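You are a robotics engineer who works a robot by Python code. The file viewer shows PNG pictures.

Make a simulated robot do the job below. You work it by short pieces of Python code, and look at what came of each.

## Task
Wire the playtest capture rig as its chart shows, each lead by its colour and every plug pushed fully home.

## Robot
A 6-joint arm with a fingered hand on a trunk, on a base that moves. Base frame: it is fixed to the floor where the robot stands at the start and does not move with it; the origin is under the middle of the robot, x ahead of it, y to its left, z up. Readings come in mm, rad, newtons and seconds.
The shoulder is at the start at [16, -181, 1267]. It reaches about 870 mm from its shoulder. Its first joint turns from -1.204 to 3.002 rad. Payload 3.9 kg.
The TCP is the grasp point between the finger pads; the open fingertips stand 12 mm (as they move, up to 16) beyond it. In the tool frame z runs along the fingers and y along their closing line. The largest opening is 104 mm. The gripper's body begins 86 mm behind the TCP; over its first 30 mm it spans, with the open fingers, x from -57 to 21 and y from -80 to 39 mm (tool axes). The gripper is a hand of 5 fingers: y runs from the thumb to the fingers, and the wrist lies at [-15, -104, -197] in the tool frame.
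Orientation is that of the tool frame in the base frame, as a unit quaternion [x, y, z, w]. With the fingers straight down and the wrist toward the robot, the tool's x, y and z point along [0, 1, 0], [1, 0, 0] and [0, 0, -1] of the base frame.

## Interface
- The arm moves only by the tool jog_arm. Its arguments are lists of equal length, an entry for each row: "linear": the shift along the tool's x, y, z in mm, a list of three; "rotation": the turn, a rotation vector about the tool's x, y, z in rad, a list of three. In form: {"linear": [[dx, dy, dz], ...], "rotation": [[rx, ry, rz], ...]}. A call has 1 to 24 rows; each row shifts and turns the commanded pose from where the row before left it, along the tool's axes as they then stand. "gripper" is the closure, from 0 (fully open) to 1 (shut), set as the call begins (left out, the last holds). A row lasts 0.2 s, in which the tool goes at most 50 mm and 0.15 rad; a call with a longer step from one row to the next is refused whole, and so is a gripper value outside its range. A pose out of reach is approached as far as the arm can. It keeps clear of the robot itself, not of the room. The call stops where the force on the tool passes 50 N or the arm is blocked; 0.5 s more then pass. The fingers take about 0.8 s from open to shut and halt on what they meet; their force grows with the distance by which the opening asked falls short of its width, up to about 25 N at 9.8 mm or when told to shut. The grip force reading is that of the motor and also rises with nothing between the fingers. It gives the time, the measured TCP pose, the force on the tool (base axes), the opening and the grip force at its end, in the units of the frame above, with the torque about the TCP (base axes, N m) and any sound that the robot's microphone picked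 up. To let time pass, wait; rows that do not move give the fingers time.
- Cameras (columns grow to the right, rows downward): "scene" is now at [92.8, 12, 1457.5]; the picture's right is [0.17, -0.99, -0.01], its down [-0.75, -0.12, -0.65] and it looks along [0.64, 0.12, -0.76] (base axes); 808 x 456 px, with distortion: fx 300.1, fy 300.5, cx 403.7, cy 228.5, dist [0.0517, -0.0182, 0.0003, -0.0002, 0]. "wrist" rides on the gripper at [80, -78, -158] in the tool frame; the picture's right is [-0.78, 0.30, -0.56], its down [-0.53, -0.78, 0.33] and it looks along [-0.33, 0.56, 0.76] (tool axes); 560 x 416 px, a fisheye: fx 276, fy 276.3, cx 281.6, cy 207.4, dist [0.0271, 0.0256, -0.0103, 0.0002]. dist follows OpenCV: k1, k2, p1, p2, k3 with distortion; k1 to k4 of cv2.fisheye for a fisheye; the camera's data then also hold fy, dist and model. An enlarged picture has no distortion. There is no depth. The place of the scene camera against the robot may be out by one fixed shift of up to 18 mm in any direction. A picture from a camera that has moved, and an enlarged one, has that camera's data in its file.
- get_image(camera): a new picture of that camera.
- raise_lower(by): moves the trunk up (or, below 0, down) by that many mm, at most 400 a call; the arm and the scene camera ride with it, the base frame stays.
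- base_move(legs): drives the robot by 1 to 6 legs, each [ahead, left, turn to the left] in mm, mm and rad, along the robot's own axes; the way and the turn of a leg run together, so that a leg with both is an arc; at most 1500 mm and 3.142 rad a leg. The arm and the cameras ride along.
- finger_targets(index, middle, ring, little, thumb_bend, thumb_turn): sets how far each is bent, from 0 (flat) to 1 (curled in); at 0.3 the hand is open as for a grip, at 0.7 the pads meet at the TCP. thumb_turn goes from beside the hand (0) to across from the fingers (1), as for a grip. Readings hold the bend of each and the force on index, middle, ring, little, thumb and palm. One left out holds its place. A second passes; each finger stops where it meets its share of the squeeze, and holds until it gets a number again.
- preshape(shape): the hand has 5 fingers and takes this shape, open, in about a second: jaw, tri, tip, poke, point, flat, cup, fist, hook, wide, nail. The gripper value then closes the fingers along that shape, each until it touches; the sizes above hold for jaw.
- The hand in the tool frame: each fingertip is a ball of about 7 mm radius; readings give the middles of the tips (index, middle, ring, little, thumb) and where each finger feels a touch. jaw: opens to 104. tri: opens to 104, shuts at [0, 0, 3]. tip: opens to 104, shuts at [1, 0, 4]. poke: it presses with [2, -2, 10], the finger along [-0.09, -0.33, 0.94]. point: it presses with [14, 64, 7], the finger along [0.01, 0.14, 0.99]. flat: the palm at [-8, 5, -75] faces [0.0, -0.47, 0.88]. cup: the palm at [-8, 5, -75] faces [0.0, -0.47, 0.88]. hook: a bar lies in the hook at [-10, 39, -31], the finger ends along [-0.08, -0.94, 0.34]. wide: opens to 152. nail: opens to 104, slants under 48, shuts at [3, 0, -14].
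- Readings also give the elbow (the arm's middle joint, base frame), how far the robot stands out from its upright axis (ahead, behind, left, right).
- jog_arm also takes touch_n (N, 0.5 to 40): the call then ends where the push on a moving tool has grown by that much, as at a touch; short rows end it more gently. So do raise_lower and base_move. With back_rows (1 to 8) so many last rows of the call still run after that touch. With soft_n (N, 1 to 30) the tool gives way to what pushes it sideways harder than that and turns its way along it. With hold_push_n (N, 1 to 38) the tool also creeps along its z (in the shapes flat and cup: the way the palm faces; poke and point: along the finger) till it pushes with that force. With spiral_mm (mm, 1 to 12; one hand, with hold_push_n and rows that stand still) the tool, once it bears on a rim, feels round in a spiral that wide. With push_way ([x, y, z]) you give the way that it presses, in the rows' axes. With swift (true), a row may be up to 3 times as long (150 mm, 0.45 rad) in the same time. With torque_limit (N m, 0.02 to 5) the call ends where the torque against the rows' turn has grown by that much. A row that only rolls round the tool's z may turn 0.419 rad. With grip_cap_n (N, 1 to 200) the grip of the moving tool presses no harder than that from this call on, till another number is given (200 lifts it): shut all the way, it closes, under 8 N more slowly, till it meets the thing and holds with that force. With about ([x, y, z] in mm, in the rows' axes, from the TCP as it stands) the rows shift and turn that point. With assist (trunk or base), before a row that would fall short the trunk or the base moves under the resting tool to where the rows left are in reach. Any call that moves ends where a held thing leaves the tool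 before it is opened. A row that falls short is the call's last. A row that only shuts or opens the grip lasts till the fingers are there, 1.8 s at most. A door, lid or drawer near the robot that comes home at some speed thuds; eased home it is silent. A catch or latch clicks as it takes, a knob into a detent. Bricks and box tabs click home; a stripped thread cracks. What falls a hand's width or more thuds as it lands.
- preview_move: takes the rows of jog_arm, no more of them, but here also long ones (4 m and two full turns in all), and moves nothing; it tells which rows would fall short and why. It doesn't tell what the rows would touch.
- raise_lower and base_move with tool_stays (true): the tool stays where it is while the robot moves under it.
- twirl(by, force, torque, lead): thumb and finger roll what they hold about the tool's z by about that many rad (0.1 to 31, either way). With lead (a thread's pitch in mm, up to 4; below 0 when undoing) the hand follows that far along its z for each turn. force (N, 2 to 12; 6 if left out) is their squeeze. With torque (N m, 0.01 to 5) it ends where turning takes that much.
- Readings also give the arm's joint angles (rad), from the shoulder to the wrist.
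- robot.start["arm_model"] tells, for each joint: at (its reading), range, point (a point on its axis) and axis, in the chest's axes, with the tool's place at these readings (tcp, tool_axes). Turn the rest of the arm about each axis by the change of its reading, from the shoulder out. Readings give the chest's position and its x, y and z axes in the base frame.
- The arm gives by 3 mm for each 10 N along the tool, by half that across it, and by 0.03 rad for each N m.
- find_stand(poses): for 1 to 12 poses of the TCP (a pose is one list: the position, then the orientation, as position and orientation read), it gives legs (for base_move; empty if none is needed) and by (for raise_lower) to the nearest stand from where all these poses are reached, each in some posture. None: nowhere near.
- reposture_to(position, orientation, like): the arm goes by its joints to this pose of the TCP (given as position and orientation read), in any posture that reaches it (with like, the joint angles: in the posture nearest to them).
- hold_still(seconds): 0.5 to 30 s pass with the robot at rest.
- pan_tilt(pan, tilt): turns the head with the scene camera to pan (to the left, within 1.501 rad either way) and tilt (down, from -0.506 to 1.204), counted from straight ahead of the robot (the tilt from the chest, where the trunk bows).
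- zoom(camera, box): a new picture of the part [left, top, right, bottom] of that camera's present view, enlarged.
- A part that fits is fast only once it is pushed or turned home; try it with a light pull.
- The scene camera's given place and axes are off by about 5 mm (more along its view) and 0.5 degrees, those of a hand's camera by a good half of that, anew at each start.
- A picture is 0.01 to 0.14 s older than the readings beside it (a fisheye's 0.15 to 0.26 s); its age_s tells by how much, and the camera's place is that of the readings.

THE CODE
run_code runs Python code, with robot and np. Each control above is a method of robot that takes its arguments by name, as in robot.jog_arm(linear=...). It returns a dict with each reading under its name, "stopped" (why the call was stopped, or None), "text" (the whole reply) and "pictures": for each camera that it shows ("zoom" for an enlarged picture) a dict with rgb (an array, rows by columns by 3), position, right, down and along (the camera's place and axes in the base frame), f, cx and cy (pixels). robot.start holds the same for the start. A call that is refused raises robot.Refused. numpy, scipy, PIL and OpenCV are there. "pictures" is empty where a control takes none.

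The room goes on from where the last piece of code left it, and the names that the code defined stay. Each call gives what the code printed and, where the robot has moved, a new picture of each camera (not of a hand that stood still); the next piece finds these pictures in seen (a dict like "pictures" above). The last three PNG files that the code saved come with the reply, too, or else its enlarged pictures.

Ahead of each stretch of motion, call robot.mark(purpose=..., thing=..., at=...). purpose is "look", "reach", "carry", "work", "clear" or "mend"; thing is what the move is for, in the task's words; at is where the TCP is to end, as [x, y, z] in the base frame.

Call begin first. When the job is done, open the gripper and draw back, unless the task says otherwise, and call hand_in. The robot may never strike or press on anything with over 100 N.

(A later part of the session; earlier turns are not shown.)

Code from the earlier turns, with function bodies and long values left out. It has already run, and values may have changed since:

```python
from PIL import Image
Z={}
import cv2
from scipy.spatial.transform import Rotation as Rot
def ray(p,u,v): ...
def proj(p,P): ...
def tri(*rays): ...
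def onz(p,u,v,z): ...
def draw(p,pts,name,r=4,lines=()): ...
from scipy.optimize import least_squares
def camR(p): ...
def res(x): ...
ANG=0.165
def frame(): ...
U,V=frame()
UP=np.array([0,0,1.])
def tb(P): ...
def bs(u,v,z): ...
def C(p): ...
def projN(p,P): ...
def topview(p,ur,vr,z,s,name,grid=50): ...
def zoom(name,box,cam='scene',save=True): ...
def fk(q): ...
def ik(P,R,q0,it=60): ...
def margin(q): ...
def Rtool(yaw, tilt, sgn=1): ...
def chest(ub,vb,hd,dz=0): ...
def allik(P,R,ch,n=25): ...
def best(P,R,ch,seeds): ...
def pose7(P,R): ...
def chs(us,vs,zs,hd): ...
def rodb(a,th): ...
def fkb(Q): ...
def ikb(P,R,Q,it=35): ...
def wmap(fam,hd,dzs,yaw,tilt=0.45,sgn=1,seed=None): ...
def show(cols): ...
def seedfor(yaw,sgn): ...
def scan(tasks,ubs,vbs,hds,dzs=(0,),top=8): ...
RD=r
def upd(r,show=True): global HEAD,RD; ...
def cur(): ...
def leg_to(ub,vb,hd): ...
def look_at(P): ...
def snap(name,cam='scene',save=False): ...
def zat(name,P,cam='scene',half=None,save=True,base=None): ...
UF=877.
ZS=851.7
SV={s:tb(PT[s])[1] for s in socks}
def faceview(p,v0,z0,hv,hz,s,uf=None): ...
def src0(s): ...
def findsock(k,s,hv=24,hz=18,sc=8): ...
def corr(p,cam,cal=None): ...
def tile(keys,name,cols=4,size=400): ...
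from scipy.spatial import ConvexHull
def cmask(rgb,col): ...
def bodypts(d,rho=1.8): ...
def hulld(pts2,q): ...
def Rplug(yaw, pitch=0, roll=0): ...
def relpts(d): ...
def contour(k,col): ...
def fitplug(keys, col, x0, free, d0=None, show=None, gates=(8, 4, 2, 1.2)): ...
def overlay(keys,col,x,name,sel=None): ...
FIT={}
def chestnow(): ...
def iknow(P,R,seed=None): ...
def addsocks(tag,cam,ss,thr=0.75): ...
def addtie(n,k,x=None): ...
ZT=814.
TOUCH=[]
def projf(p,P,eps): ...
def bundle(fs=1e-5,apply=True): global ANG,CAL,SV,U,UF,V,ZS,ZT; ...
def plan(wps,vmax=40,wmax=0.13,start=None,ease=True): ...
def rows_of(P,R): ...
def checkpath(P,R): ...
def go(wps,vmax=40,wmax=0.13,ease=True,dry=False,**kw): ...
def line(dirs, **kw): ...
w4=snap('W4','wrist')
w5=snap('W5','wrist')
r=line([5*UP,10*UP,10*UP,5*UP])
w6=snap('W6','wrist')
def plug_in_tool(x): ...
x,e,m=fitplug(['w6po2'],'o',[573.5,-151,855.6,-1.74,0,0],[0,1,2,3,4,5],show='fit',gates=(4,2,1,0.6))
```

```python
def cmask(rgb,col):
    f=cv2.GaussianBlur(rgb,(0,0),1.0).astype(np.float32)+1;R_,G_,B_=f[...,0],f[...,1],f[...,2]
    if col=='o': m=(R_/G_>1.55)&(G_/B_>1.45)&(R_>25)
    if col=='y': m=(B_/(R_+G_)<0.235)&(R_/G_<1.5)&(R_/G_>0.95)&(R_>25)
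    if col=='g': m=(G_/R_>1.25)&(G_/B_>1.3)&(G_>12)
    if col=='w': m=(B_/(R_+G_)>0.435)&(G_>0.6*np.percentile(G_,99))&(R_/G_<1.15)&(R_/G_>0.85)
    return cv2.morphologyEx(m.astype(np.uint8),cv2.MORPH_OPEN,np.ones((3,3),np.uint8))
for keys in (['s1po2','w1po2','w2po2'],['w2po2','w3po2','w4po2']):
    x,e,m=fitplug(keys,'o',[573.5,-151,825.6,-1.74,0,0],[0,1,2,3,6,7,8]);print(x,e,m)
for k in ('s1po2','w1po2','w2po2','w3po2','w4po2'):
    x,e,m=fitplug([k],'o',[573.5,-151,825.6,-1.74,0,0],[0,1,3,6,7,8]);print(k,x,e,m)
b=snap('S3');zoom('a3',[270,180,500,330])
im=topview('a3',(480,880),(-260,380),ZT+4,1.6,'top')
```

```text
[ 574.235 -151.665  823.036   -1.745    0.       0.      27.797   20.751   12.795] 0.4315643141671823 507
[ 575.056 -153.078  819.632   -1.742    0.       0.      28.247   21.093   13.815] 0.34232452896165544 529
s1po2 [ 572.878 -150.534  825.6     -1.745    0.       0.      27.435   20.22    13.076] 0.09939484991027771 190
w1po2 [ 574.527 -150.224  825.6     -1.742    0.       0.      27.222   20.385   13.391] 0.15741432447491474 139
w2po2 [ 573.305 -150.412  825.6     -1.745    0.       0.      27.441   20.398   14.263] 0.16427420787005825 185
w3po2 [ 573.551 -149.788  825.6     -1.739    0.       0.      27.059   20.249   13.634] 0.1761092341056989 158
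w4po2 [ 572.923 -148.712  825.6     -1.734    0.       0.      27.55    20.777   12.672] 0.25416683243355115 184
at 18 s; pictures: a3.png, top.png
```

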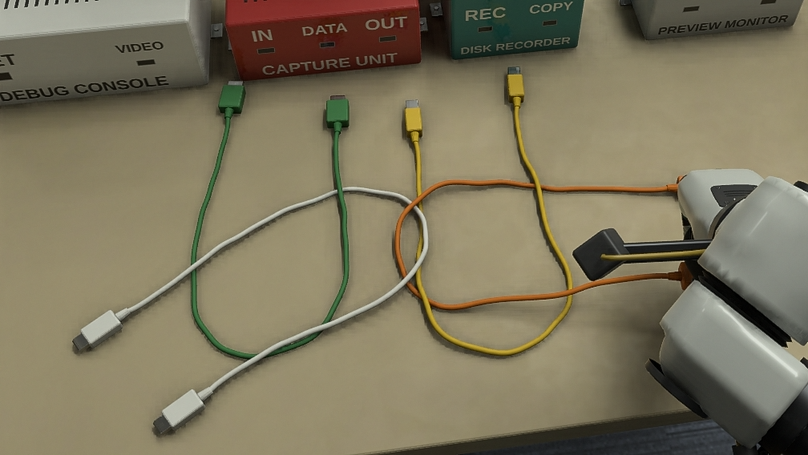

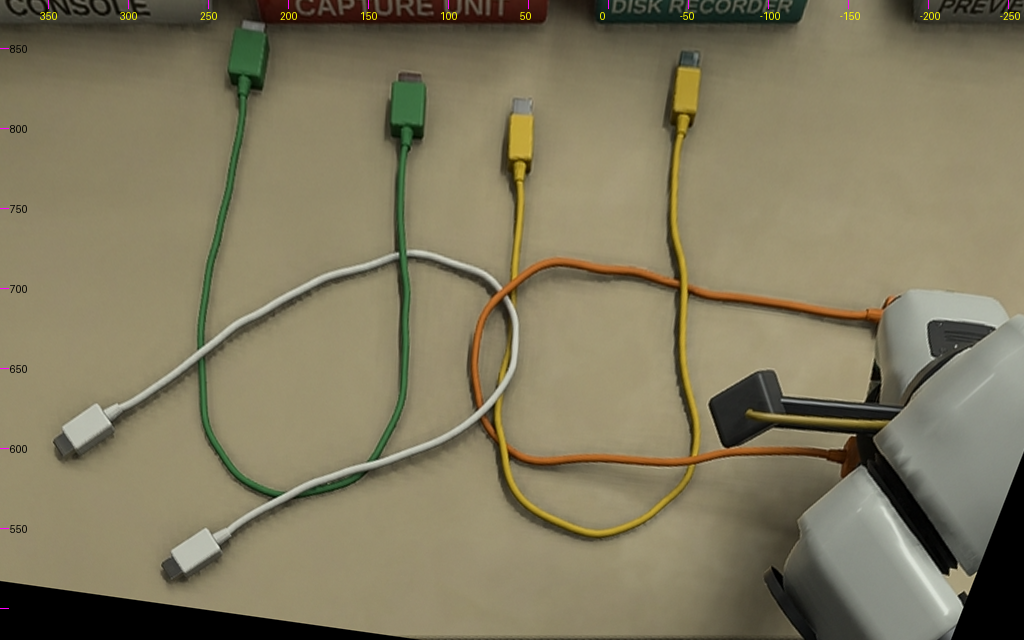

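```python
DIM={'o':[27.4,20.4,13.2],'g':[27.4,20.4,13.2],'y':[27.4,15.3,14.],'w':[27.4,16.5,13.]}
r=go([(bs(628,-115,880),Rtool(-1.05,0.1,-1)),(bs(668,-55,875),Rtool(-0.35,0.1,-1)),(bs(675,-3,846),Rtool(0.15,0.1,-1))],vmax=25,wmax=0.11)
b=snap('S4');zoom('a4',[270,180,500,330])
```

```text
t 23.1 stop None tcp [673.2  -2.1 846.3] F [0.4 0.5 0.1] w 13.4 gf 24.7 q [ 0.24  0.44  1.57  1.05 -1.55 -1.31] snd []
at 23 s; pictures: scene, wrist, a4.png
```

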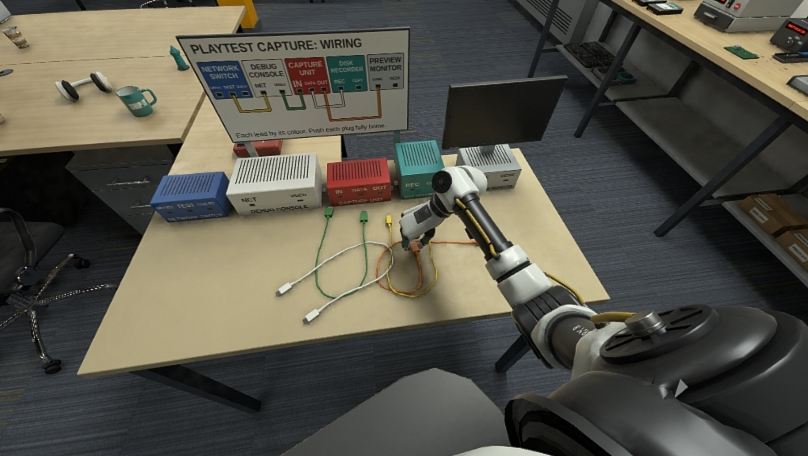

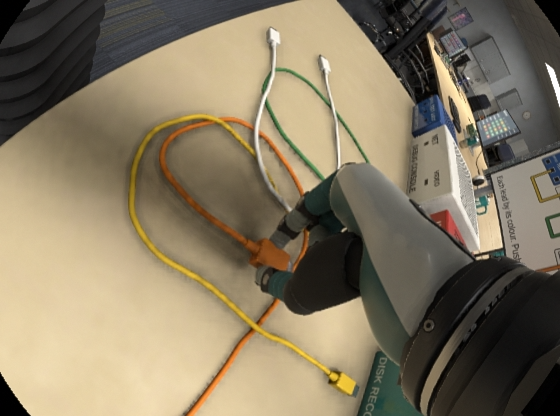

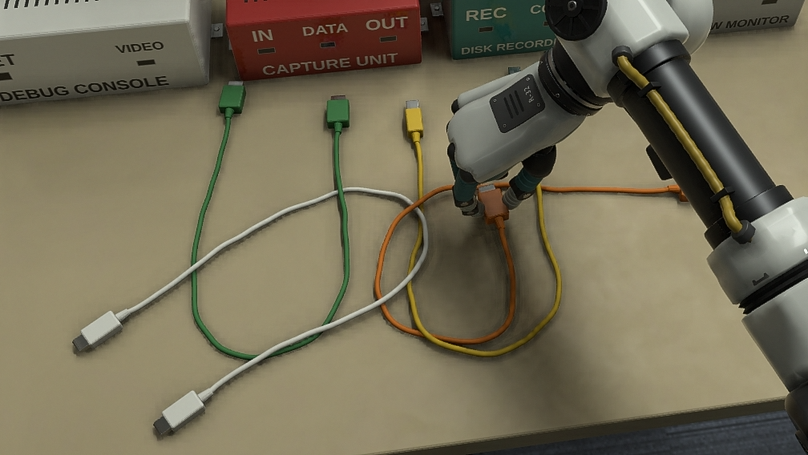

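```python
r=line([-4*UP,-4*UP,-2*UP,-2*UP,-1.5*UP,-1*UP,-1*UP],touch_n=2.0)
robot.mark(purpose='clear',thing='orange lead plug',at=bs(690,-10,900).tolist())
r=line([0*UP]*4,gripper=0.66)
b=snap('S5');zoom('a5',[350,200,470,310])
```

```text
t 25.0 stop None tcp [675.4  -3.8 832.3] F [-1.1 -0.2  1.4] w 13.4 gf 24.9 q [ 0.25  0.43  1.52  1.04 -1.53 -1.35] snd []
t 27.6 stop None tcp [675.2  -4.  832.1] F [-0.1  0.6  1.2] w 38.6 gf 0.0 q [ 0.25  0.43  1.52  1.04 -1.53 -1.35] snd []
at 28 s; pictures: scene, wrist, a5.png
```

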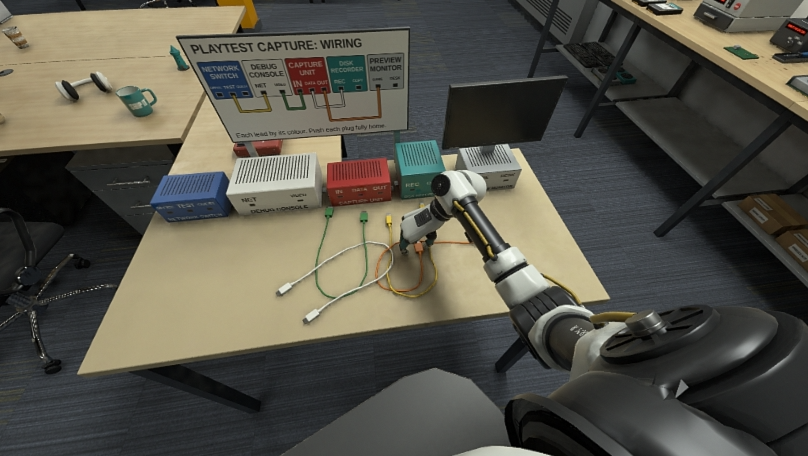

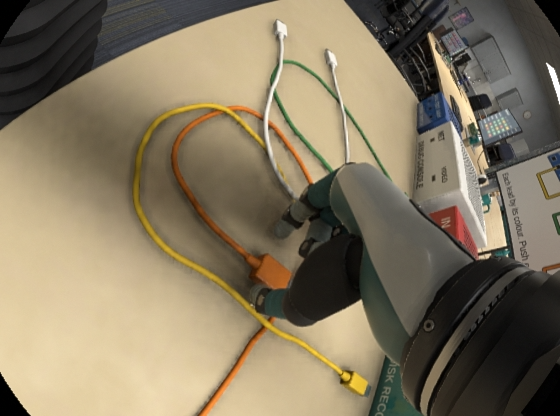

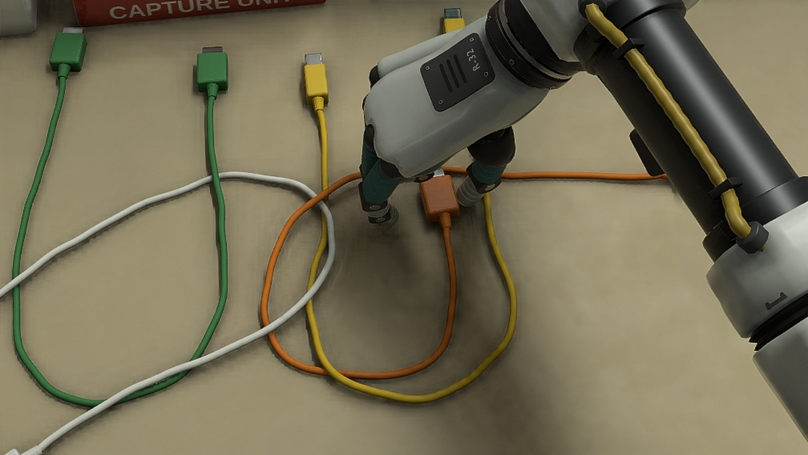

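```python
x,e,m=fitplug(['s1py2'],'y',[818,-49,ZT+7,-0.1,0,0],[0,1,3,6,7,8]);print(x,e,m);FIT['y2']=x
x,e,m=fitplug(['w1py1','x2','b'],'y',[789,54,ZT+7,-0.05,0,0],[0,1,3,6,7,8]);print(x,e,m);FIT['y1']=x
TILT=0.5
x=FIT['y2'];P,R=cur()
robot.mark(purpose='reach',thing='yellow lead plug',at=bs(x[0]-5,x[1],ZT+11).tolist())
wps=[(P+35*UP,R),(bs(715,-20,905),Rtool(1.7,0.05,1)),(bs(x[0]-12,x[1],ZT+52),Rtool(x[3],TILT,1))]
r=go(wps,vmax=30,wmax=0.145,gripper=0.64)
```

```text
[816.14  -47.834 826.548  -0.102   0.      0.     26.181  14.704  14.846] 0.43305063695087154 161
[787.548  55.441 826.548  -0.071   0.      0.     27.426  15.187  12.8  ] 0.5192354429837261 171
t 30.7 stop None tcp [716.4 -20.3 905.5] F [ 0.2 -0.   0.9] w 36.8 gf 0.0 q [ 0.13  0.26  1.85  0.09 -1.32  0.38] snd []
t 33.8 stop None tcp [804.2 -46.9 870.7] F [-0.8 -0.2 -0.1] w 36.8 gf 0.1 q [ 0.53  0.02  0.97 -0.79 -1.46  2.31] snd []
at 34 s; pictures: scene, wrist
```

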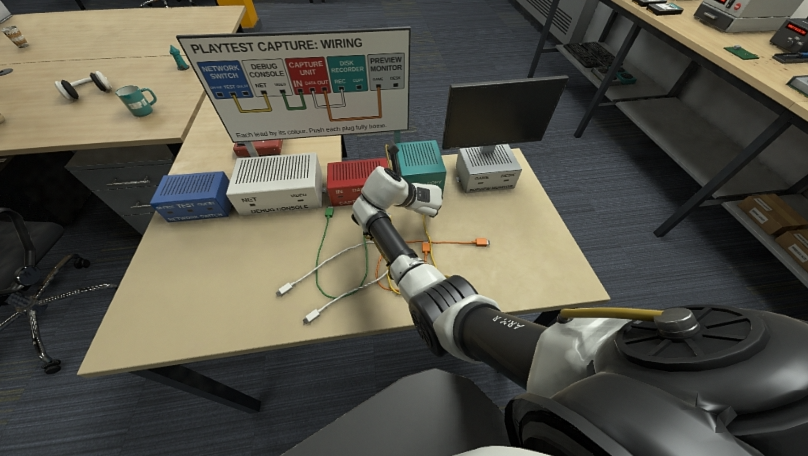

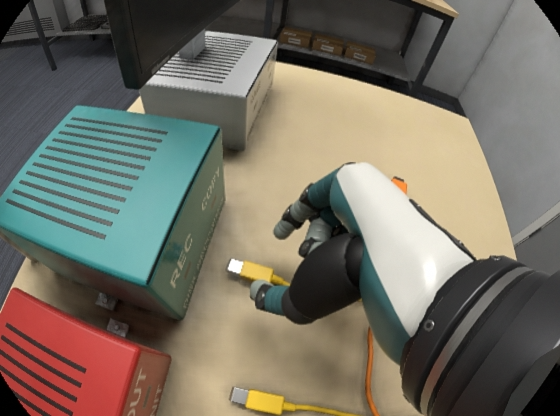

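```python
w7=addsocks('W7','wrist',['REC','COPY','GAME','DESK'],0.7)
Image.fromarray(np.hstack([faceview('W7_'+s,SV[s],ZS,20,14,6) for s in ['REC','COPY','GAME','DESK']])).save('f1.png')
zat('w7py2',bs(*FIT['y2'][:3]),'wrist',half=45,base=w7,save=False);zat('w7py1',bs(*FIT['y1'][:3]),'wrist',half=40,base=w7,save=False)
for k in('w7py2','w7py1'):
    x,e,m=fitplug([k],'y',FIT[k[-2:]][:6],[0,1,3,6,7,8],show='fit' if k=='w7py2' else None);print(x,e,m)
b=snap('S6');zoom('a6',[380,215,470,305])
```

```text
REC 0.81 0.1 -1.4 | COPY 0.85 -0.5 -3.0 | GAME 0.97 -4.0 -5.9 | DESK 0.61 -6.1 -7.0 | 
[816.445 -45.961 826.548  -0.078   0.      0.     26.665  14.314  18.069] 0.5252908670091425 154
[788.392  55.946 826.548  -0.029   0.      0.     27.469  16.23    9.505] 0.4463001581100866 195
at 34 s; pictures: f1.png, fit.png, a6.png
```

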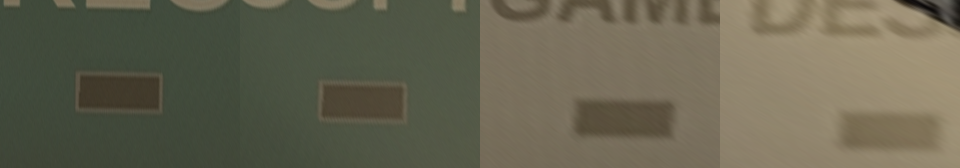

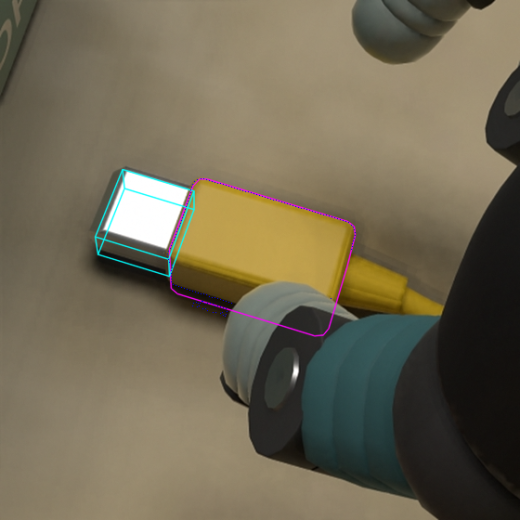

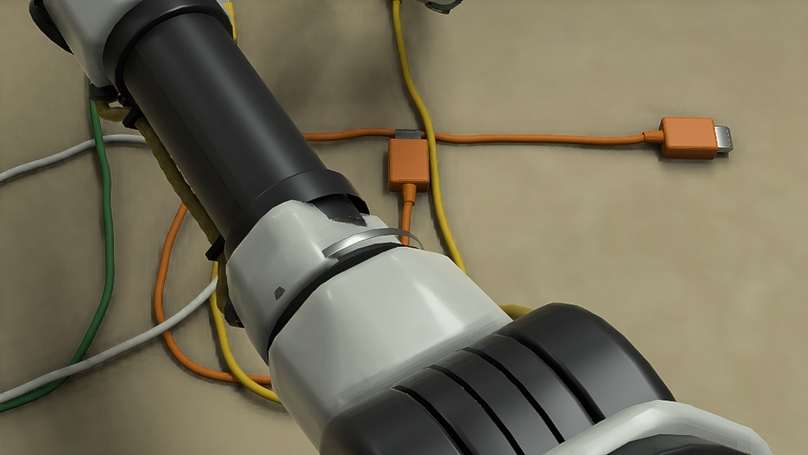

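```python
s=bundle()
im=Z['w7py2']['rgb']
for y in range(262,336,5): print(y,im[y,215],round(im[y,215,2]/(float(im[y,215,0])+im[y,215,1]),3),end=' | ')
print()
im=Z['w7py1']['rgb'];Image.fromarray(im).save('w7py1.png')
Image.fromarray(Z['w7py2']['rgb']).save('w7py2.png')
```

```text
cost 26.3 195 [-1.29  -0.07   1.565  0.007  0.    -0.003 -1.344  0.605 -5.465  5.32  12.446 -5.465] [ 1.273 -2.255 -9.063 -0.001  0.004  0.003] eps [0. 0.] [0.001 0.001] 
ZS,ANG,UF,ZT [862.124   0.167 865.529 819.321] [0.981 0.002 0.626 0.657] 
 [ 639.6  589.5  539.4  429.2  299.4  187.4  129.4   71.5  -23.3  -87.1 -229.5 -309.3]
{'o1': [678.4, -183.0], 'o2': [573.3, -149.6], 'g1': [840.8, 225.9], 'g2': [808.8, 126.5]}
262 [189 159  78] 0.224 | 267 [191 160  78] 0.222 | 272 [191 160  78] 0.222 | 277 [181 149  63] 0.191 | 282 [151 122  27] 0.099 | 287 [129 103  25] 0.108 | 292 [84 64 17] 0.115 | 297 [80 62 26] 0.183 | 302 [77 60 24] 0.175 | 307 [74 56 22] 0.169 | 312 [67 52 19] 0.16 | 317 [18 15  7] 0.212 | 322 [29 23 12] 0.231 | 327 [32 23 10] 0.182 | 332 [47 35 19] 0.232 |
at 34 s; pictures: w7py1.png, w7py2.png
```

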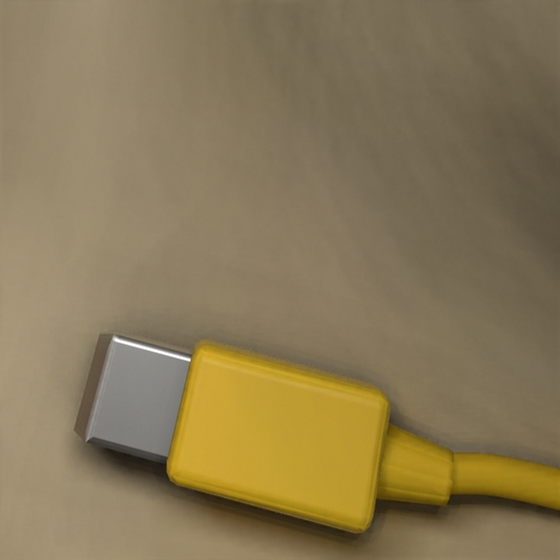

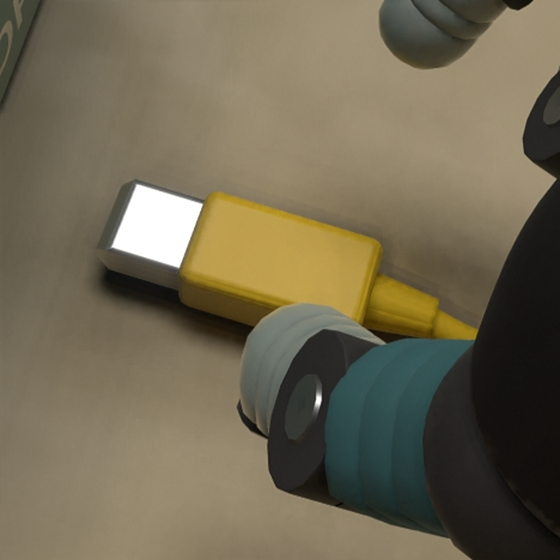

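```python
def cmask(rgb,col):
    f=cv2.GaussianBlur(rgb,(0,0),1.0).astype(np.float32)+1;R_,G_,B_=f[...,0],f[...,1],f[...,2]
    if col=='o': m=(R_/G_>1.55)&(G_/B_>1.45)&(R_>25)
    if col=='y':
        m=(B_/(R_+G_)<0.25)&(R_/G_<1.5)&(R_/G_>0.95);m&=R_>0.3*np.percentile(R_[m],90)
    if col=='g': m=(G_/R_>1.25)&(G_/B_>1.3)&(G_>12)
    if col=='w': m=(B_/(R_+G_)>0.435)&(G_>0.6*np.percentile(G_,99))&(R_/G_<1.15)&(R_/G_>0.85)
    return cv2.morphologyEx(m.astype(np.uint8),cv2.MORPH_OPEN,np.ones((3,3),np.uint8))
for ks,n in ((['w7py2'],'y2'),(['s1py2'],'y2'),(['w7py1'],'y1'),(['w1py1','x2','w7py1'],'y1')):
    x,e,m=fitplug(ks,'y',[*FIT[n][:2],ZT+7,FIT[n][3],0,0],[0,1,3,6,7,8],gates=(3,1.5,0.8,0.5));print(ks,x,round(e,2),m)
DIM['y']=[27.3,14.8,14.5]
x,e,m=fitplug(['w7py2'],'y',[*FIT['y2'][:2],ZT+7.2,-0.1,0,0],[0,1,3],gates=(3,1.5,0.8,0.5),show='fit');print(x,e,m);FIT['y2']=x
def grasp_pose(x,back=3.0,tilt=0.5,sgn=1,h=12.2):
    n=np.cos(x[3])*U+np.sin(x[3])*V;R=Rtool(x[3],tilt,sgn)
    c=R@np.array([0.3,0,3.3]);c[2]=0
    P=bs(x[0],x[1],ZT+h)-back*n-c
    return P,R
def shut():
    r=line([0*UP]*2,gripper=1.0)
    for i in range(3):
        if r['finger_force']>18: break
        r=line([0*UP]*2)
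    print(r['fingertips'][0],r['fingertips'][4],r.get('touch'),r['finger forces']);return r
Pg,Rg=grasp_pose(x)
r=go([(Pg+np.array([0,0,15.])-2*U,Rg),(Pg,Rg)],vmax=12);print(tb(Pg),r['finger forces'])
w8=snap('W8','wrist');zat('w8py2',bs(*x[:3]),'wrist',half=50,base=w8)
```

```text
['w7py2'] [816.952 -46.52  826.321  -0.073   0.      0.     27.358  15.192  11.778] 0.09 125
['s1py2'] [816.992 -46.88  826.321  -0.116   0.      0.     29.139  14.876  10.275] 0.16 127
['w7py1'] [788.247  56.416 826.321  -0.051   0.      0.     28.021  15.682   6.148] 0.23 194
['w1py1', 'x2', 'w7py1'] [788.39   56.365 826.321  -0.05    0.      0.     27.674  15.291  11.641] 0.21 285
[816.847 -46.211 826.521  -0.086   0.      0.     27.3    14.8    14.5  ] 0.20318156330778392 125
t 35.1 stop None tcp [810.4 -45.9 832.3] F [-0.7 -0.4  2.3] w 36.9 gf 0.1 q [ 0.56  0.02  0.79 -0.8  -1.33  2.39] snd []
[812.019 -45.792 831.521] [0.0, 0.0, 0.1, 0.1, 1.7, 0.1]
at 35 s; pictures: scene, wrist, fit.png, w8py2.png
```

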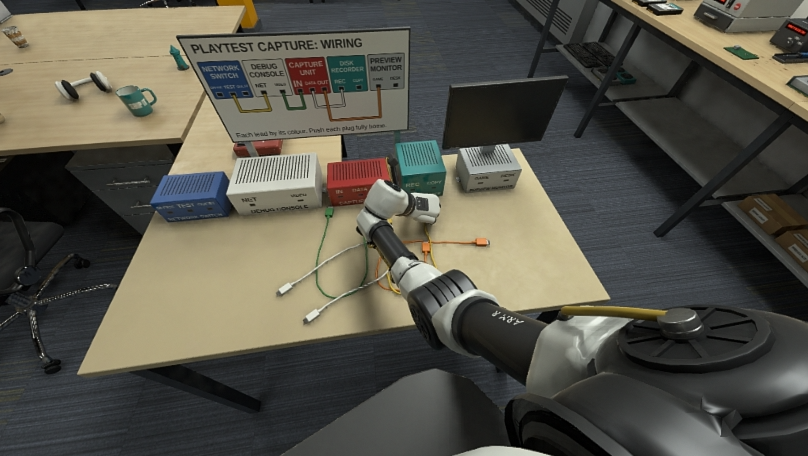

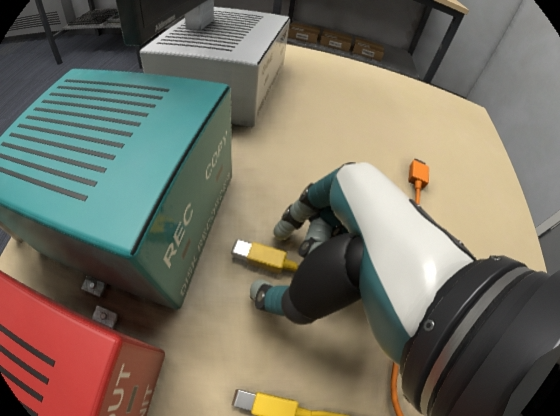

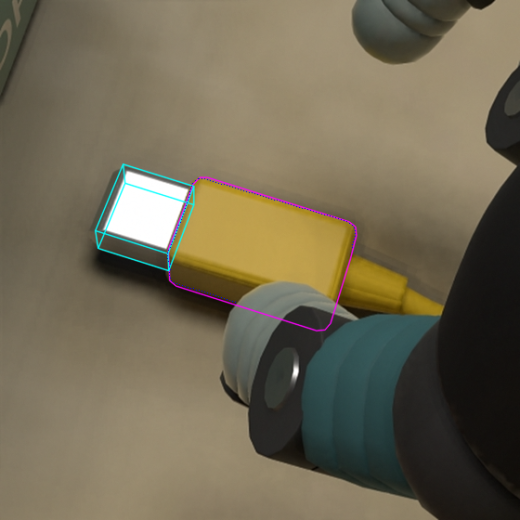

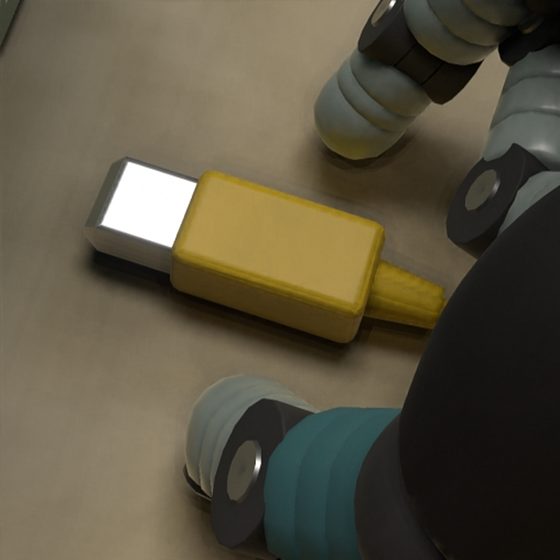

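```python
x,e,m=fitplug(['w8py2'],'y',FIT['y2'][:6],[0,1,3,6,7,8],gates=(3,1.5,0.8,0.5));print(x,e,m)
x,e,m=fitplug(['w8py2'],'y',[*x[:2],ZT+x[8]/2,x[3],0,0],[0,1,3,6,7,8],d0=list(x[6:]),gates=(1.5,0.8,0.5),show='fit0');print(x,e,m);print(*plug_in_tool(x))
DIM['y']=list(x[6:]);FIT['y2']=x
r=shut()
w9=snap('W9','wrist');zat('w9py2',bs(*x[:3]),'wrist',half=50,base=w9,save=False)
y,e,m=fitplug(['w9py2'],'y',x[:6],[0,1,3,4,5],gates=(3,1.5,0.8,0.5),show='fit');print(y,e,m);print(*plug_in_tool(y))
```

```text
[817.956 -47.642 826.521  -0.068   0.      0.     27.292  14.763  13.   ] 0.07333894894811564 171
[817.979 -47.941 825.821  -0.068   0.      0.     27.389  14.809  13.051] 0.07339987795698168 171
[3.624 1.447 9.389] [[ 0.876 -0.015  0.483]
 [-0.016 -1.    -0.003]
 [ 0.483 -0.005 -0.876]]
t 36.1 stop None tcp [810.6 -45.6 832.4] F [0.  0.1 3.5] w 15.6 gf 0.1 q [ 0.56  0.02  0.79 -0.8  -1.33  2.39] snd []
t 37.1 stop None tcp [810.6 -45.9 831.9] F [-0.  -0.3  2.5] w 7.1 gf 11.7 q [ 0.56  0.02  0.79 -0.8  -1.33  2.39] snd []
t 38.3 stop None tcp [810.2 -45.7 832. ] F [-0.7  0.3  2.8] w 7.1 gf 24.9 q [ 0.56  0.02  0.79 -0.8  -1.33  2.39] snd []
[0.7, 9.6, 4.2] [3.1, -12.1, 3.5] [[1.2, 7.2, 5.0], None, None, None, [2.6, -8.9, 2.7]] [25.8, 0.1, 0.0, 0.1, 23.7, 0.1]
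[818.578 -47.771 825.821  -0.195  -0.008   0.202  27.389  14.809  13.051] 0.19922486594652306 88
[4.447 1.343 9.5  ] [[ 0.866  0.192  0.461]
 [ 0.112 -0.974  0.197]
 [ 0.487 -0.119 -0.866]]
at 39 s; pictures: scene, wrist, fit0.png, fit.png
```

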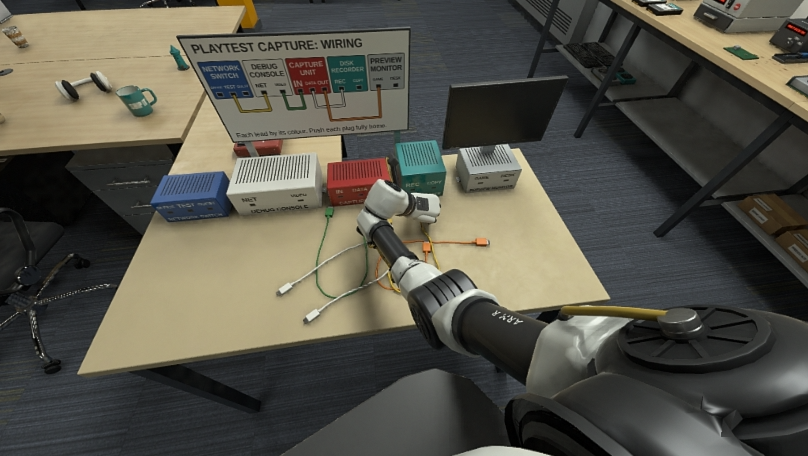

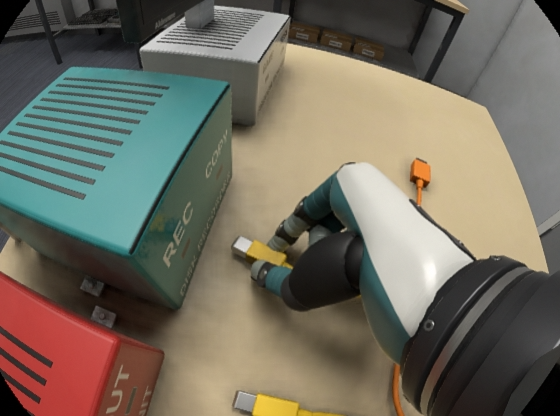

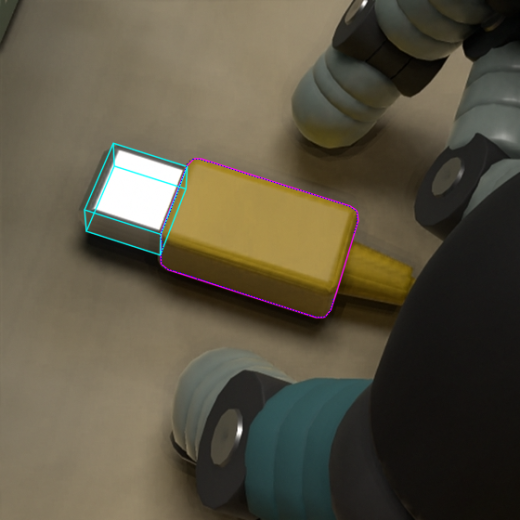

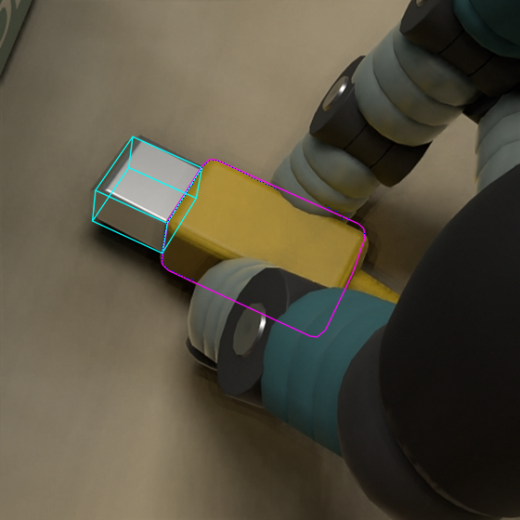

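```python
robot.mark(purpose='carry',thing='yellow lead plug to NET',at=bs(UF-45,SV['NET'],ZS+5).tolist())
P,R=cur()
r=go([(P+25*UP-3*U,R),(bs(770,-50,975),Rtool(0.0,TILT,1))],vmax=25)
print(r['fingertips'][0],r['fingertips'][4],r.get('touch'))
w10=snap('W10','wrist');zat('w10py2',cur()[0]+cur()[1]@np.array([8,0,10]),'wrist',half=45,base=w10)
b=snap('S7');zoom('a7',[290,180,500,320])
```

```text
t 40.6 stop None tcp [772.7 -48.4 975. ] F [-0.4 -0.3  0.4] w 7.0 gf 11.3 q [ 0.45  0.01  1.46 -0.78 -1.68  1.94] snd []
[4.4, 10.9, 4.7] [0.9, -14.0, 2.9] [[2.5, 6.1, 4.3], None, None, None, [1.9, -8.8, 3.3]]
at 41 s; pictures: scene, wrist, w10py2.png, a7.png
```

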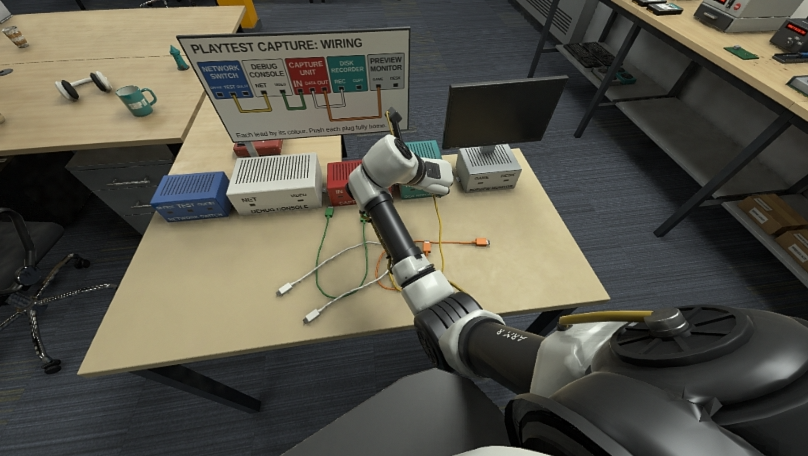

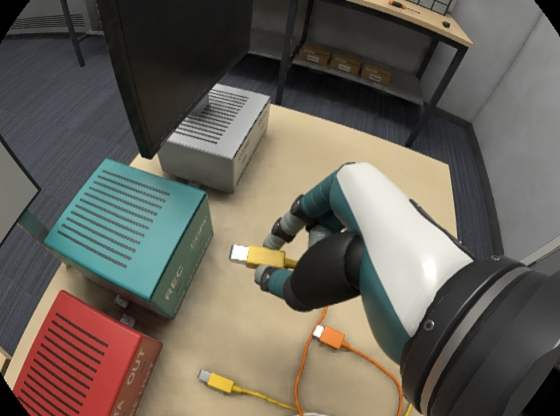

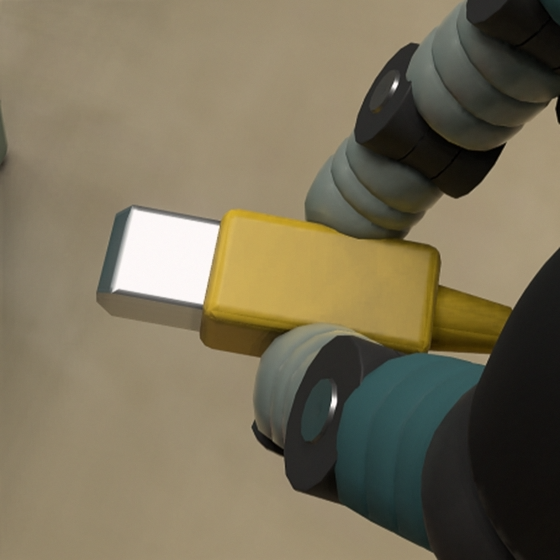

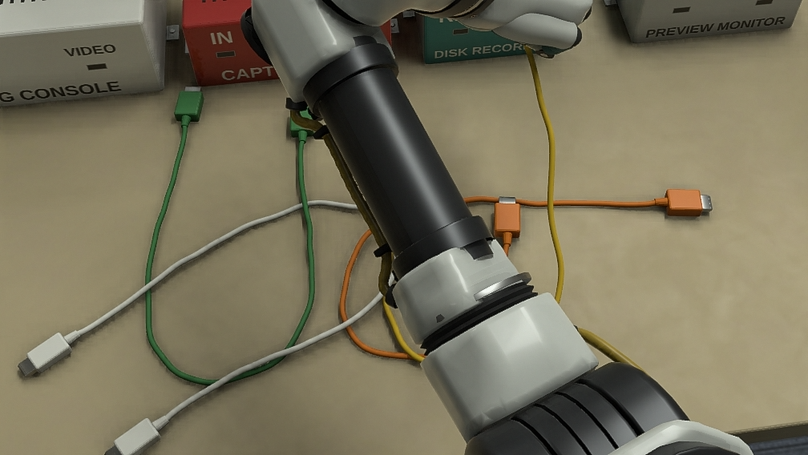

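```python
print(RD['finger forces'],RD['finger_force'])
from scipy.ndimage import map_coordinates
NG={'y':[11.5,11.5,8.0,2.0,1.0],'o':[9,14,4.5,2.0,1.0],'g':[9,14,4.5,2.0,1.0],'w':[12,12,4.5,2.0,1.0]} # length,w,h,chamfer length,chamfer inset
def nosemodel(L,g):
    l,w,h,c,k=g;sg=[(1,1),(-1,1),(-1,-1),(1,-1)]
    Vv=np.array([[L/2,a*w/2,b*h/2] for a,b in sg]+[[L/2+l-c,a*w/2,b*h/2] for a,b in sg]+[[L/2+l,a*(w/2-k),b*(h/2-k)] for a,b in sg])
    return Vv
NF=[(i,(i+1)%4,(i+1)%4+4,i+4) for i in range(4)]+[(i+4,(i+1)%4+4,(i+1)%4+8,i+8) for i in range(4)]+[(8,9,10,11)]
def visedges(x,g,p):
    Vv=nosemodel(x[6],g);cam=Rplug(*x[3:6]).T@(p['position']-bs(*x[:3]));cen=Vv.mean(0);E=set()
    for f in NF:
        n=np.cross(Vv[f[1]]-Vv[f[0]],Vv[f[2]]-Vv[f[1]]);n/=np.linalg.norm(n);m=Vv[list(f)].mean(0)
        if n@(m-cen)<0: n=-n
        if n@(cam-m)/np.linalg.norm(cam-m)>0.12:
            for i in range(4):
                a,b=sorted((f[i],f[(i+1)%4]))
                if b>=4 and not(a>=4 and a<8 and b>=8): E.add((a,b))
    return sorted(E)
def fit2(keys,col,x0,free,gfree=(),d0=None,g0=None,show=None,gates=(3,1.5,0.8,0.5,0.4),prior=None,body=True):
    x=np.r_[x0[:6],d0 if d0 is not None else DIM[col],g0 if g0 is not None else NG[col]].astype(float);free=list(free)+[9+i for i in gfree]
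    Cs={k:C(k) for k in keys};Qs={k:(contour(k,col) if body else np.zeros((0,2))) for k in keys}
    Gs={k:np.sqrt(cv2.GaussianBlur(Z[k]['rgb'].astype(np.float32),(0,0),1.0)+4) for k in keys}
    def scl(x,k): return abs((bs(*x[:3])-Cs[k]['position'])@Cs[k]['along'])/Cs[k]['f']
    def W(x,k,pts): return projN(Cs[k],bs(*x[:3])+pts@Rplug(*x[3:6]).T)
    def dist(x,k,q): return (hulld(W(x,k,bodypts(x[6:9])),q)+0.5)*scl(x,k)
    for g in gates:
        sel={};ed={}
        for k in keys:
            q=Qs[k];sel[k]=q[(np.abs(dist(x,k,q))<g)&(hulld(W(x,k,relpts(x[6:9])),q)>0)] if len(q) else q
            Vv=W(x,k,nosemodel(x[6],x[9:]));s_=scl(x,k);bh=W(x,k,bodypts(x[6:9]));it=[];Hh,Ww=Gs[k].shape[:2]
            for a,b in visedges(x,x[9:],Cs[k]):
                d=Vv[b]-Vv[a];ln=np.linalg.norm(d);n=np.array([-d[1],d[0]])/ln;rr=max(2,min(g,0.9)/s_)
                for t in np.linspace(0.15,0.85,max(3,int(ln*s_*1.5))):
                    p0=Vv[a]+t*d
                    if hulld(bh,p0[None])[0]<0.4/s_ or not(5<p0[0]<Ww-5 and 5<p0[1]<Hh-5): continue
                    ts=np.arange(-rr-0.5,rr+0.6,0.5);pp=p0+ts[:,None]*n
                    pr=np.stack([map_coordinates(Gs[k][...,c],[pp[:,1],pp[:,0]],order=1) for c in range(3)],1)
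                    gm=np.linalg.norm(pr[2:]-pr[:-2],axis=1);sc_=gm*np.exp(-0.5*(ts[1:-1]/rr)**2);i=sc_.argmax()
                    if gm[i]>0.22 and 0<i<len(gm)-1: it.append((a,b,*(p0+ts[i+1]*n)))
            ed[k]=np.array(it).reshape(-1,4)
        def f(y):
            xx=x.copy();xx[free]=y;r=[]
            for k in keys:
                if len(sel[k]): r.append(dist(xx,k,sel[k]))
                if len(ed[k]):
                    Vv=W(xx,k,nosemodel(xx[6],xx[9:]));A=Vv[ed[k][:,0].astype(int)];B=Vv[ed[k][:,1].astype(int)];d=B-A;d/=np.linalg.norm(d,axis=1,keepdims=True);q=ed[k][:,2:]-A
                    r.append(1.3*(d[:,0]*q[:,1]-d[:,1]*q[:,0])*scl(xx,k))
            if prior: r.append(prior(xx))
            return np.concatenate(r)
        s=least_squares(f,x[free],loss='soft_l1',f_scale=0.15,x_scale=np.array([1,1,1,.05,.05,.05]+[1]*8)[free],max_nfev=25);x[free]=s.x
    if show:
        ims=[]
        for k in keys:
            im=Z[k]['rgb'].copy();h=W(x,k,bodypts(x[6:9]));h=h[ConvexHull(h).vertices];cv2.polylines(im,[(h*16).astype(np.int32)],True,(255,0,255),1,cv2.LINE_AA,4)
            Vv=W(x,k,nosemodel(x[6],x[9:]))
            for a,b in visedges(x,x[9:],Cs[k]): cv2.line(im,tuple((Vv[a]*16).astype(int)),tuple((Vv[b]*16).astype(int)),(0,255,255),1,cv2.LINE_AA,4)
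            for a,b in sel[k]: im[int(b),int(a)]=(0,0,255)
            for _,_,a,b in ed[k]: cv2.circle(im,(int(round(a)),int(round(b))),1,(255,0,0),-1)
            ims.append(im)
        tile(ims,show,cols=len(ims),size=560)
    return x,round(float(np.sqrt(np.mean(s.fun**2))),3),len(s.fun)
x,e,m=fit2(['w8py2'],'y',FIT['y2'],[0,1,3],gfree=range(5),gates=(0.8,0.6,0.5,0.4),show='fit0');print(x,e,m);NG['y']=list(x[9:])
def x_from_tool(p,Rp,pose=None):
    P,R=pose or cur();M=Rot.from_rotvec([0,0,-ANG]).as_matrix()@R@Rp;a,b,c=Rot.from_matrix(M).as_euler('ZYX')
    return np.r_[tb(P+R@p),a,-b,c]
RP0=Rtool(0,TILT,1).T@Rplug(0)
x0=x_from_tool(np.array([4,0.5,9.4]),RP0)
x0[3]+=0.08
x,e,m=fit2(['w10py2'],'y',x0,[0,1,2,3,4,5],show='fit');print(x[:6],e,m,*plug_in_tool(x))
```

```text
[11.0, 0.1, 0.0, 0.0, 11.1, 0.0] 11.3
[ 817.977  -47.94   825.821   -0.068    0.       0.      27.389   14.809   13.051   10.988   10.546    9.115 4093.286    1.262] 0.073 171
[779.601 -45.799 971.641   0.17    0.053  -0.053] 0.11 131 [ 4.477 -2.586  6.238] [[ 0.89  -0.169  0.423]
 [-0.17  -0.985 -0.037]
 [ 0.422 -0.039 -0.906]]
at 41 s; pictures: fit0.png, fit.png
```

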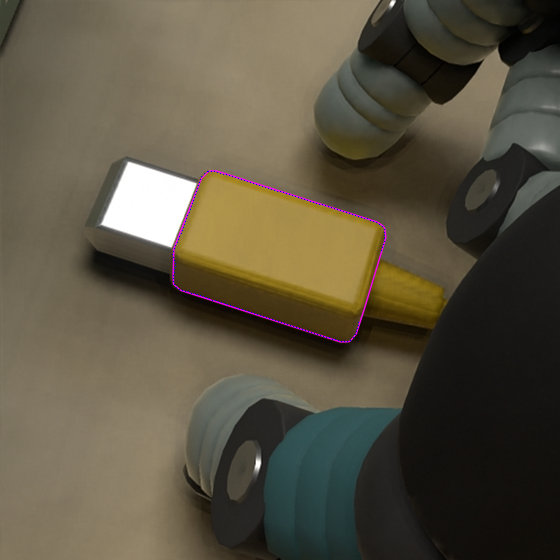

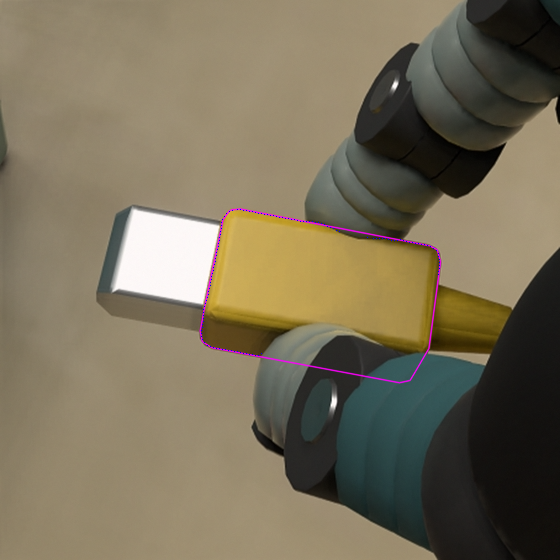

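```python
g0=np.array([11.5,10.8,8.0,2.0,1.2])
x,e,m=fit2(['w8py2','w7py1'][:1],'y',FIT['y2'],[0,1,3],gfree=range(5),g0=g0,gates=(0.8,0.6,0.5,0.4),show='fit0',prior=lambda x:(x[9:]-g0)*0.15);print(x,e,m);NG['y']=list(x[9:])
x0=x_from_tool(np.array([4,0.5,9.4]),RP0);x0[3]+=0.12
x,e,m=fit2(['w10py2'],'y',x0,[0,1,2,3,4,5],show='fit',gates=(3,1.5,0.8,0.8,0.6,0.5));print(x[:6],e,m,*plug_in_tool(x))
```

```text
[817.977 -47.898 825.821  -0.055   0.      0.     27.389  14.809  13.051  11.043  10.605   9.07    2.      1.563] 0.113 227
[779.992 -47.159 971.378   0.173   0.061  -0.467] 0.189 150 [ 4.692 -1.229  6.665] [[ 0.893 -0.324  0.312]
 [-0.172 -0.887 -0.427]
 [ 0.416  0.328 -0.848]]
at 41 s; pictures: fit0.png, fit.png
```

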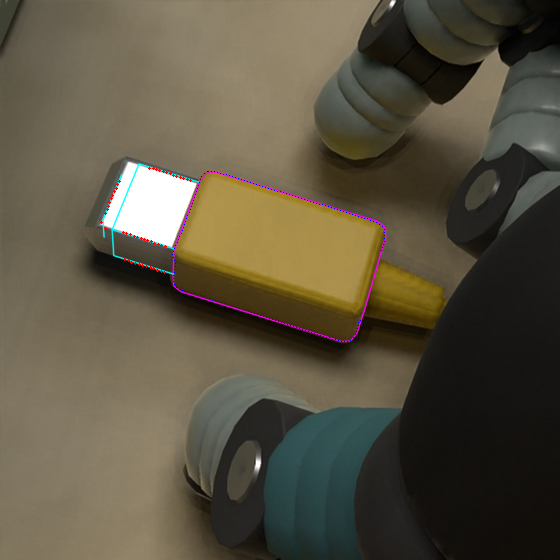

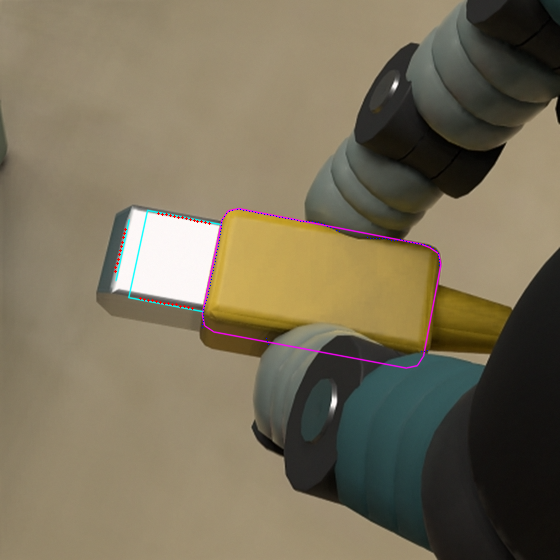

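```python
def visedges(x,g,p):
    Vv=nosemodel(x[6],g);cam=Rplug(*x[3:6]).T@(p['position']-bs(*x[:3]));cen=Vv.mean(0);cnt={}
    for f in NF:
        n=np.cross(Vv[f[1]]-Vv[f[0]],Vv[f[2]]-Vv[f[1]]);n/=np.linalg.norm(n);m=Vv[list(f)].mean(0)
        if n@(m-cen)<0: n=-n
        if n@(cam-m)>0:
            for i in range(4):
                e=tuple(sorted((f[i],f[(i+1)%4])));cnt[e]=cnt.get(e,0)+1
    return sorted(e for e,c in cnt.items() if c==1 and e[1]>=4)
g0=np.array([13.0,11.3,8.0,2.0,1.2])
x,e,m=fit2(['w8py2'],'y',FIT['y2'],[0,1,3],gfree=range(5),g0=g0,gates=(0.8,0.6,0.5,0.4),show='fit0',prior=lambda x:(x[9:]-g0)*0.15);print(x,e,m);NG['y']=list(x[9:])
x0=x_from_tool(np.array([4.5,-2,6.5]),RP0);x0[3]+=0.16
x,e,m=fit2(['w10py2'],'y',x0,[0,1,2,3,4,5],show='fit',gates=(2,1.2,0.8,0.6,0.5));print(x[:6],e,m,*plug_in_tool(x))
```

```text
[817.977 -47.903 825.821  -0.057   0.      0.     27.389  14.809  13.051  13.218  11.967   5.875   1.974   0.84 ] 0.103 228
[779.563 -45.985 971.152   0.175   0.029  -0.063] 0.152 191 [ 4.21  -2.404  6.65 ] [[ 0.879 -0.179  0.442]
 [-0.175 -0.983 -0.05 ]
 [ 0.444 -0.033 -0.896]]
at 41 s; pictures: fit0.png, fit.png
```

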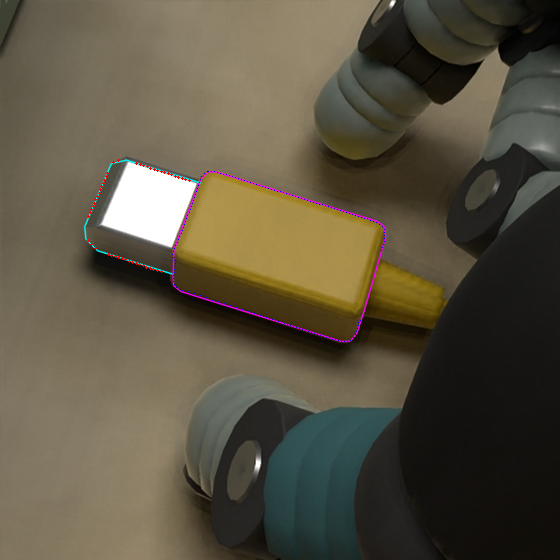

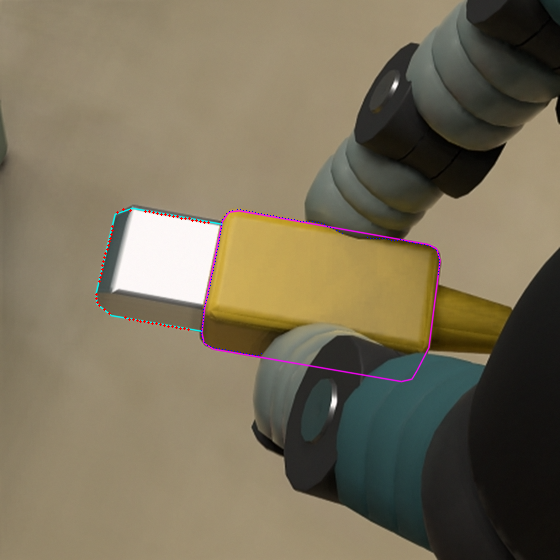

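```python
TB=[((UF-17,SV['NET'],ZS+4),-0.17,0.5,1),((770,420,900),-0.1,0.5,1),((UF-17,SV['VIDEO'],ZS+4),0,0.5,1),((836,226,832),-0.16,0.5,1),((UF-17,SV['IN'],ZS+4),0,0.5,1),((804,126,832),0,0.5,1)]
scan(TB,(150,170,190),range(500,661,40),(0.4,),(50,),top=12)
r=upd(robot.base_move(legs=[leg_to(160,320,0.4)]))
look_at((720,170,830))
b=snap('S8');zoom('a8',[270,170,560,340])
```

```text
(150, 660, 0.4, 50) [0.6  0.43 0.86 0.52 0.64 0.59]
(150, 620, 0.4, 50) [0.53 0.43 0.79 0.62 0.76 0.77]
(150, 580, 0.4, 50) [0.47 0.42 0.72 0.68 0.84 0.87]
(170, 660, 0.4, 50) [0.6  0.4  0.8  0.73 0.82 0.78]
(170, 620, 0.4, 50) [0.52 0.4  0.75 0.73 0.92 0.86]
(170, 580, 0.4, 50) [0.46 0.4  0.72 0.71 0.85 0.83]
(190, 580, 0.4, 50) [0.44 0.38 0.67 0.71 0.8  0.79]
(190, 660, 0.4, 50) [0.55 0.38 0.75 0.74 0.92 0.85]
(190, 620, 0.4, 50) [0.52 0.37 0.71 0.72 0.87 0.81]
(150, 540, 0.4, 50) [0.41 0.36 0.64 0.67 0.85 0.85]
(170, 540, 0.4, 50) [0.39 0.34 0.64 0.69 0.79 0.82]
(190, 540, 0.4, 50) [0.38 0.32 0.64 0.69 0.74 0.79]
t 43.0 stop None tcp [784.9 189.8 974.3] F [-0.1  1.3 -0.3] w 9.2 gf 11.4 q [ 0.45  0.    1.45 -0.78 -1.68  1.94] snd []
at 44 s; pictures: scene, wrist, a8.png
```

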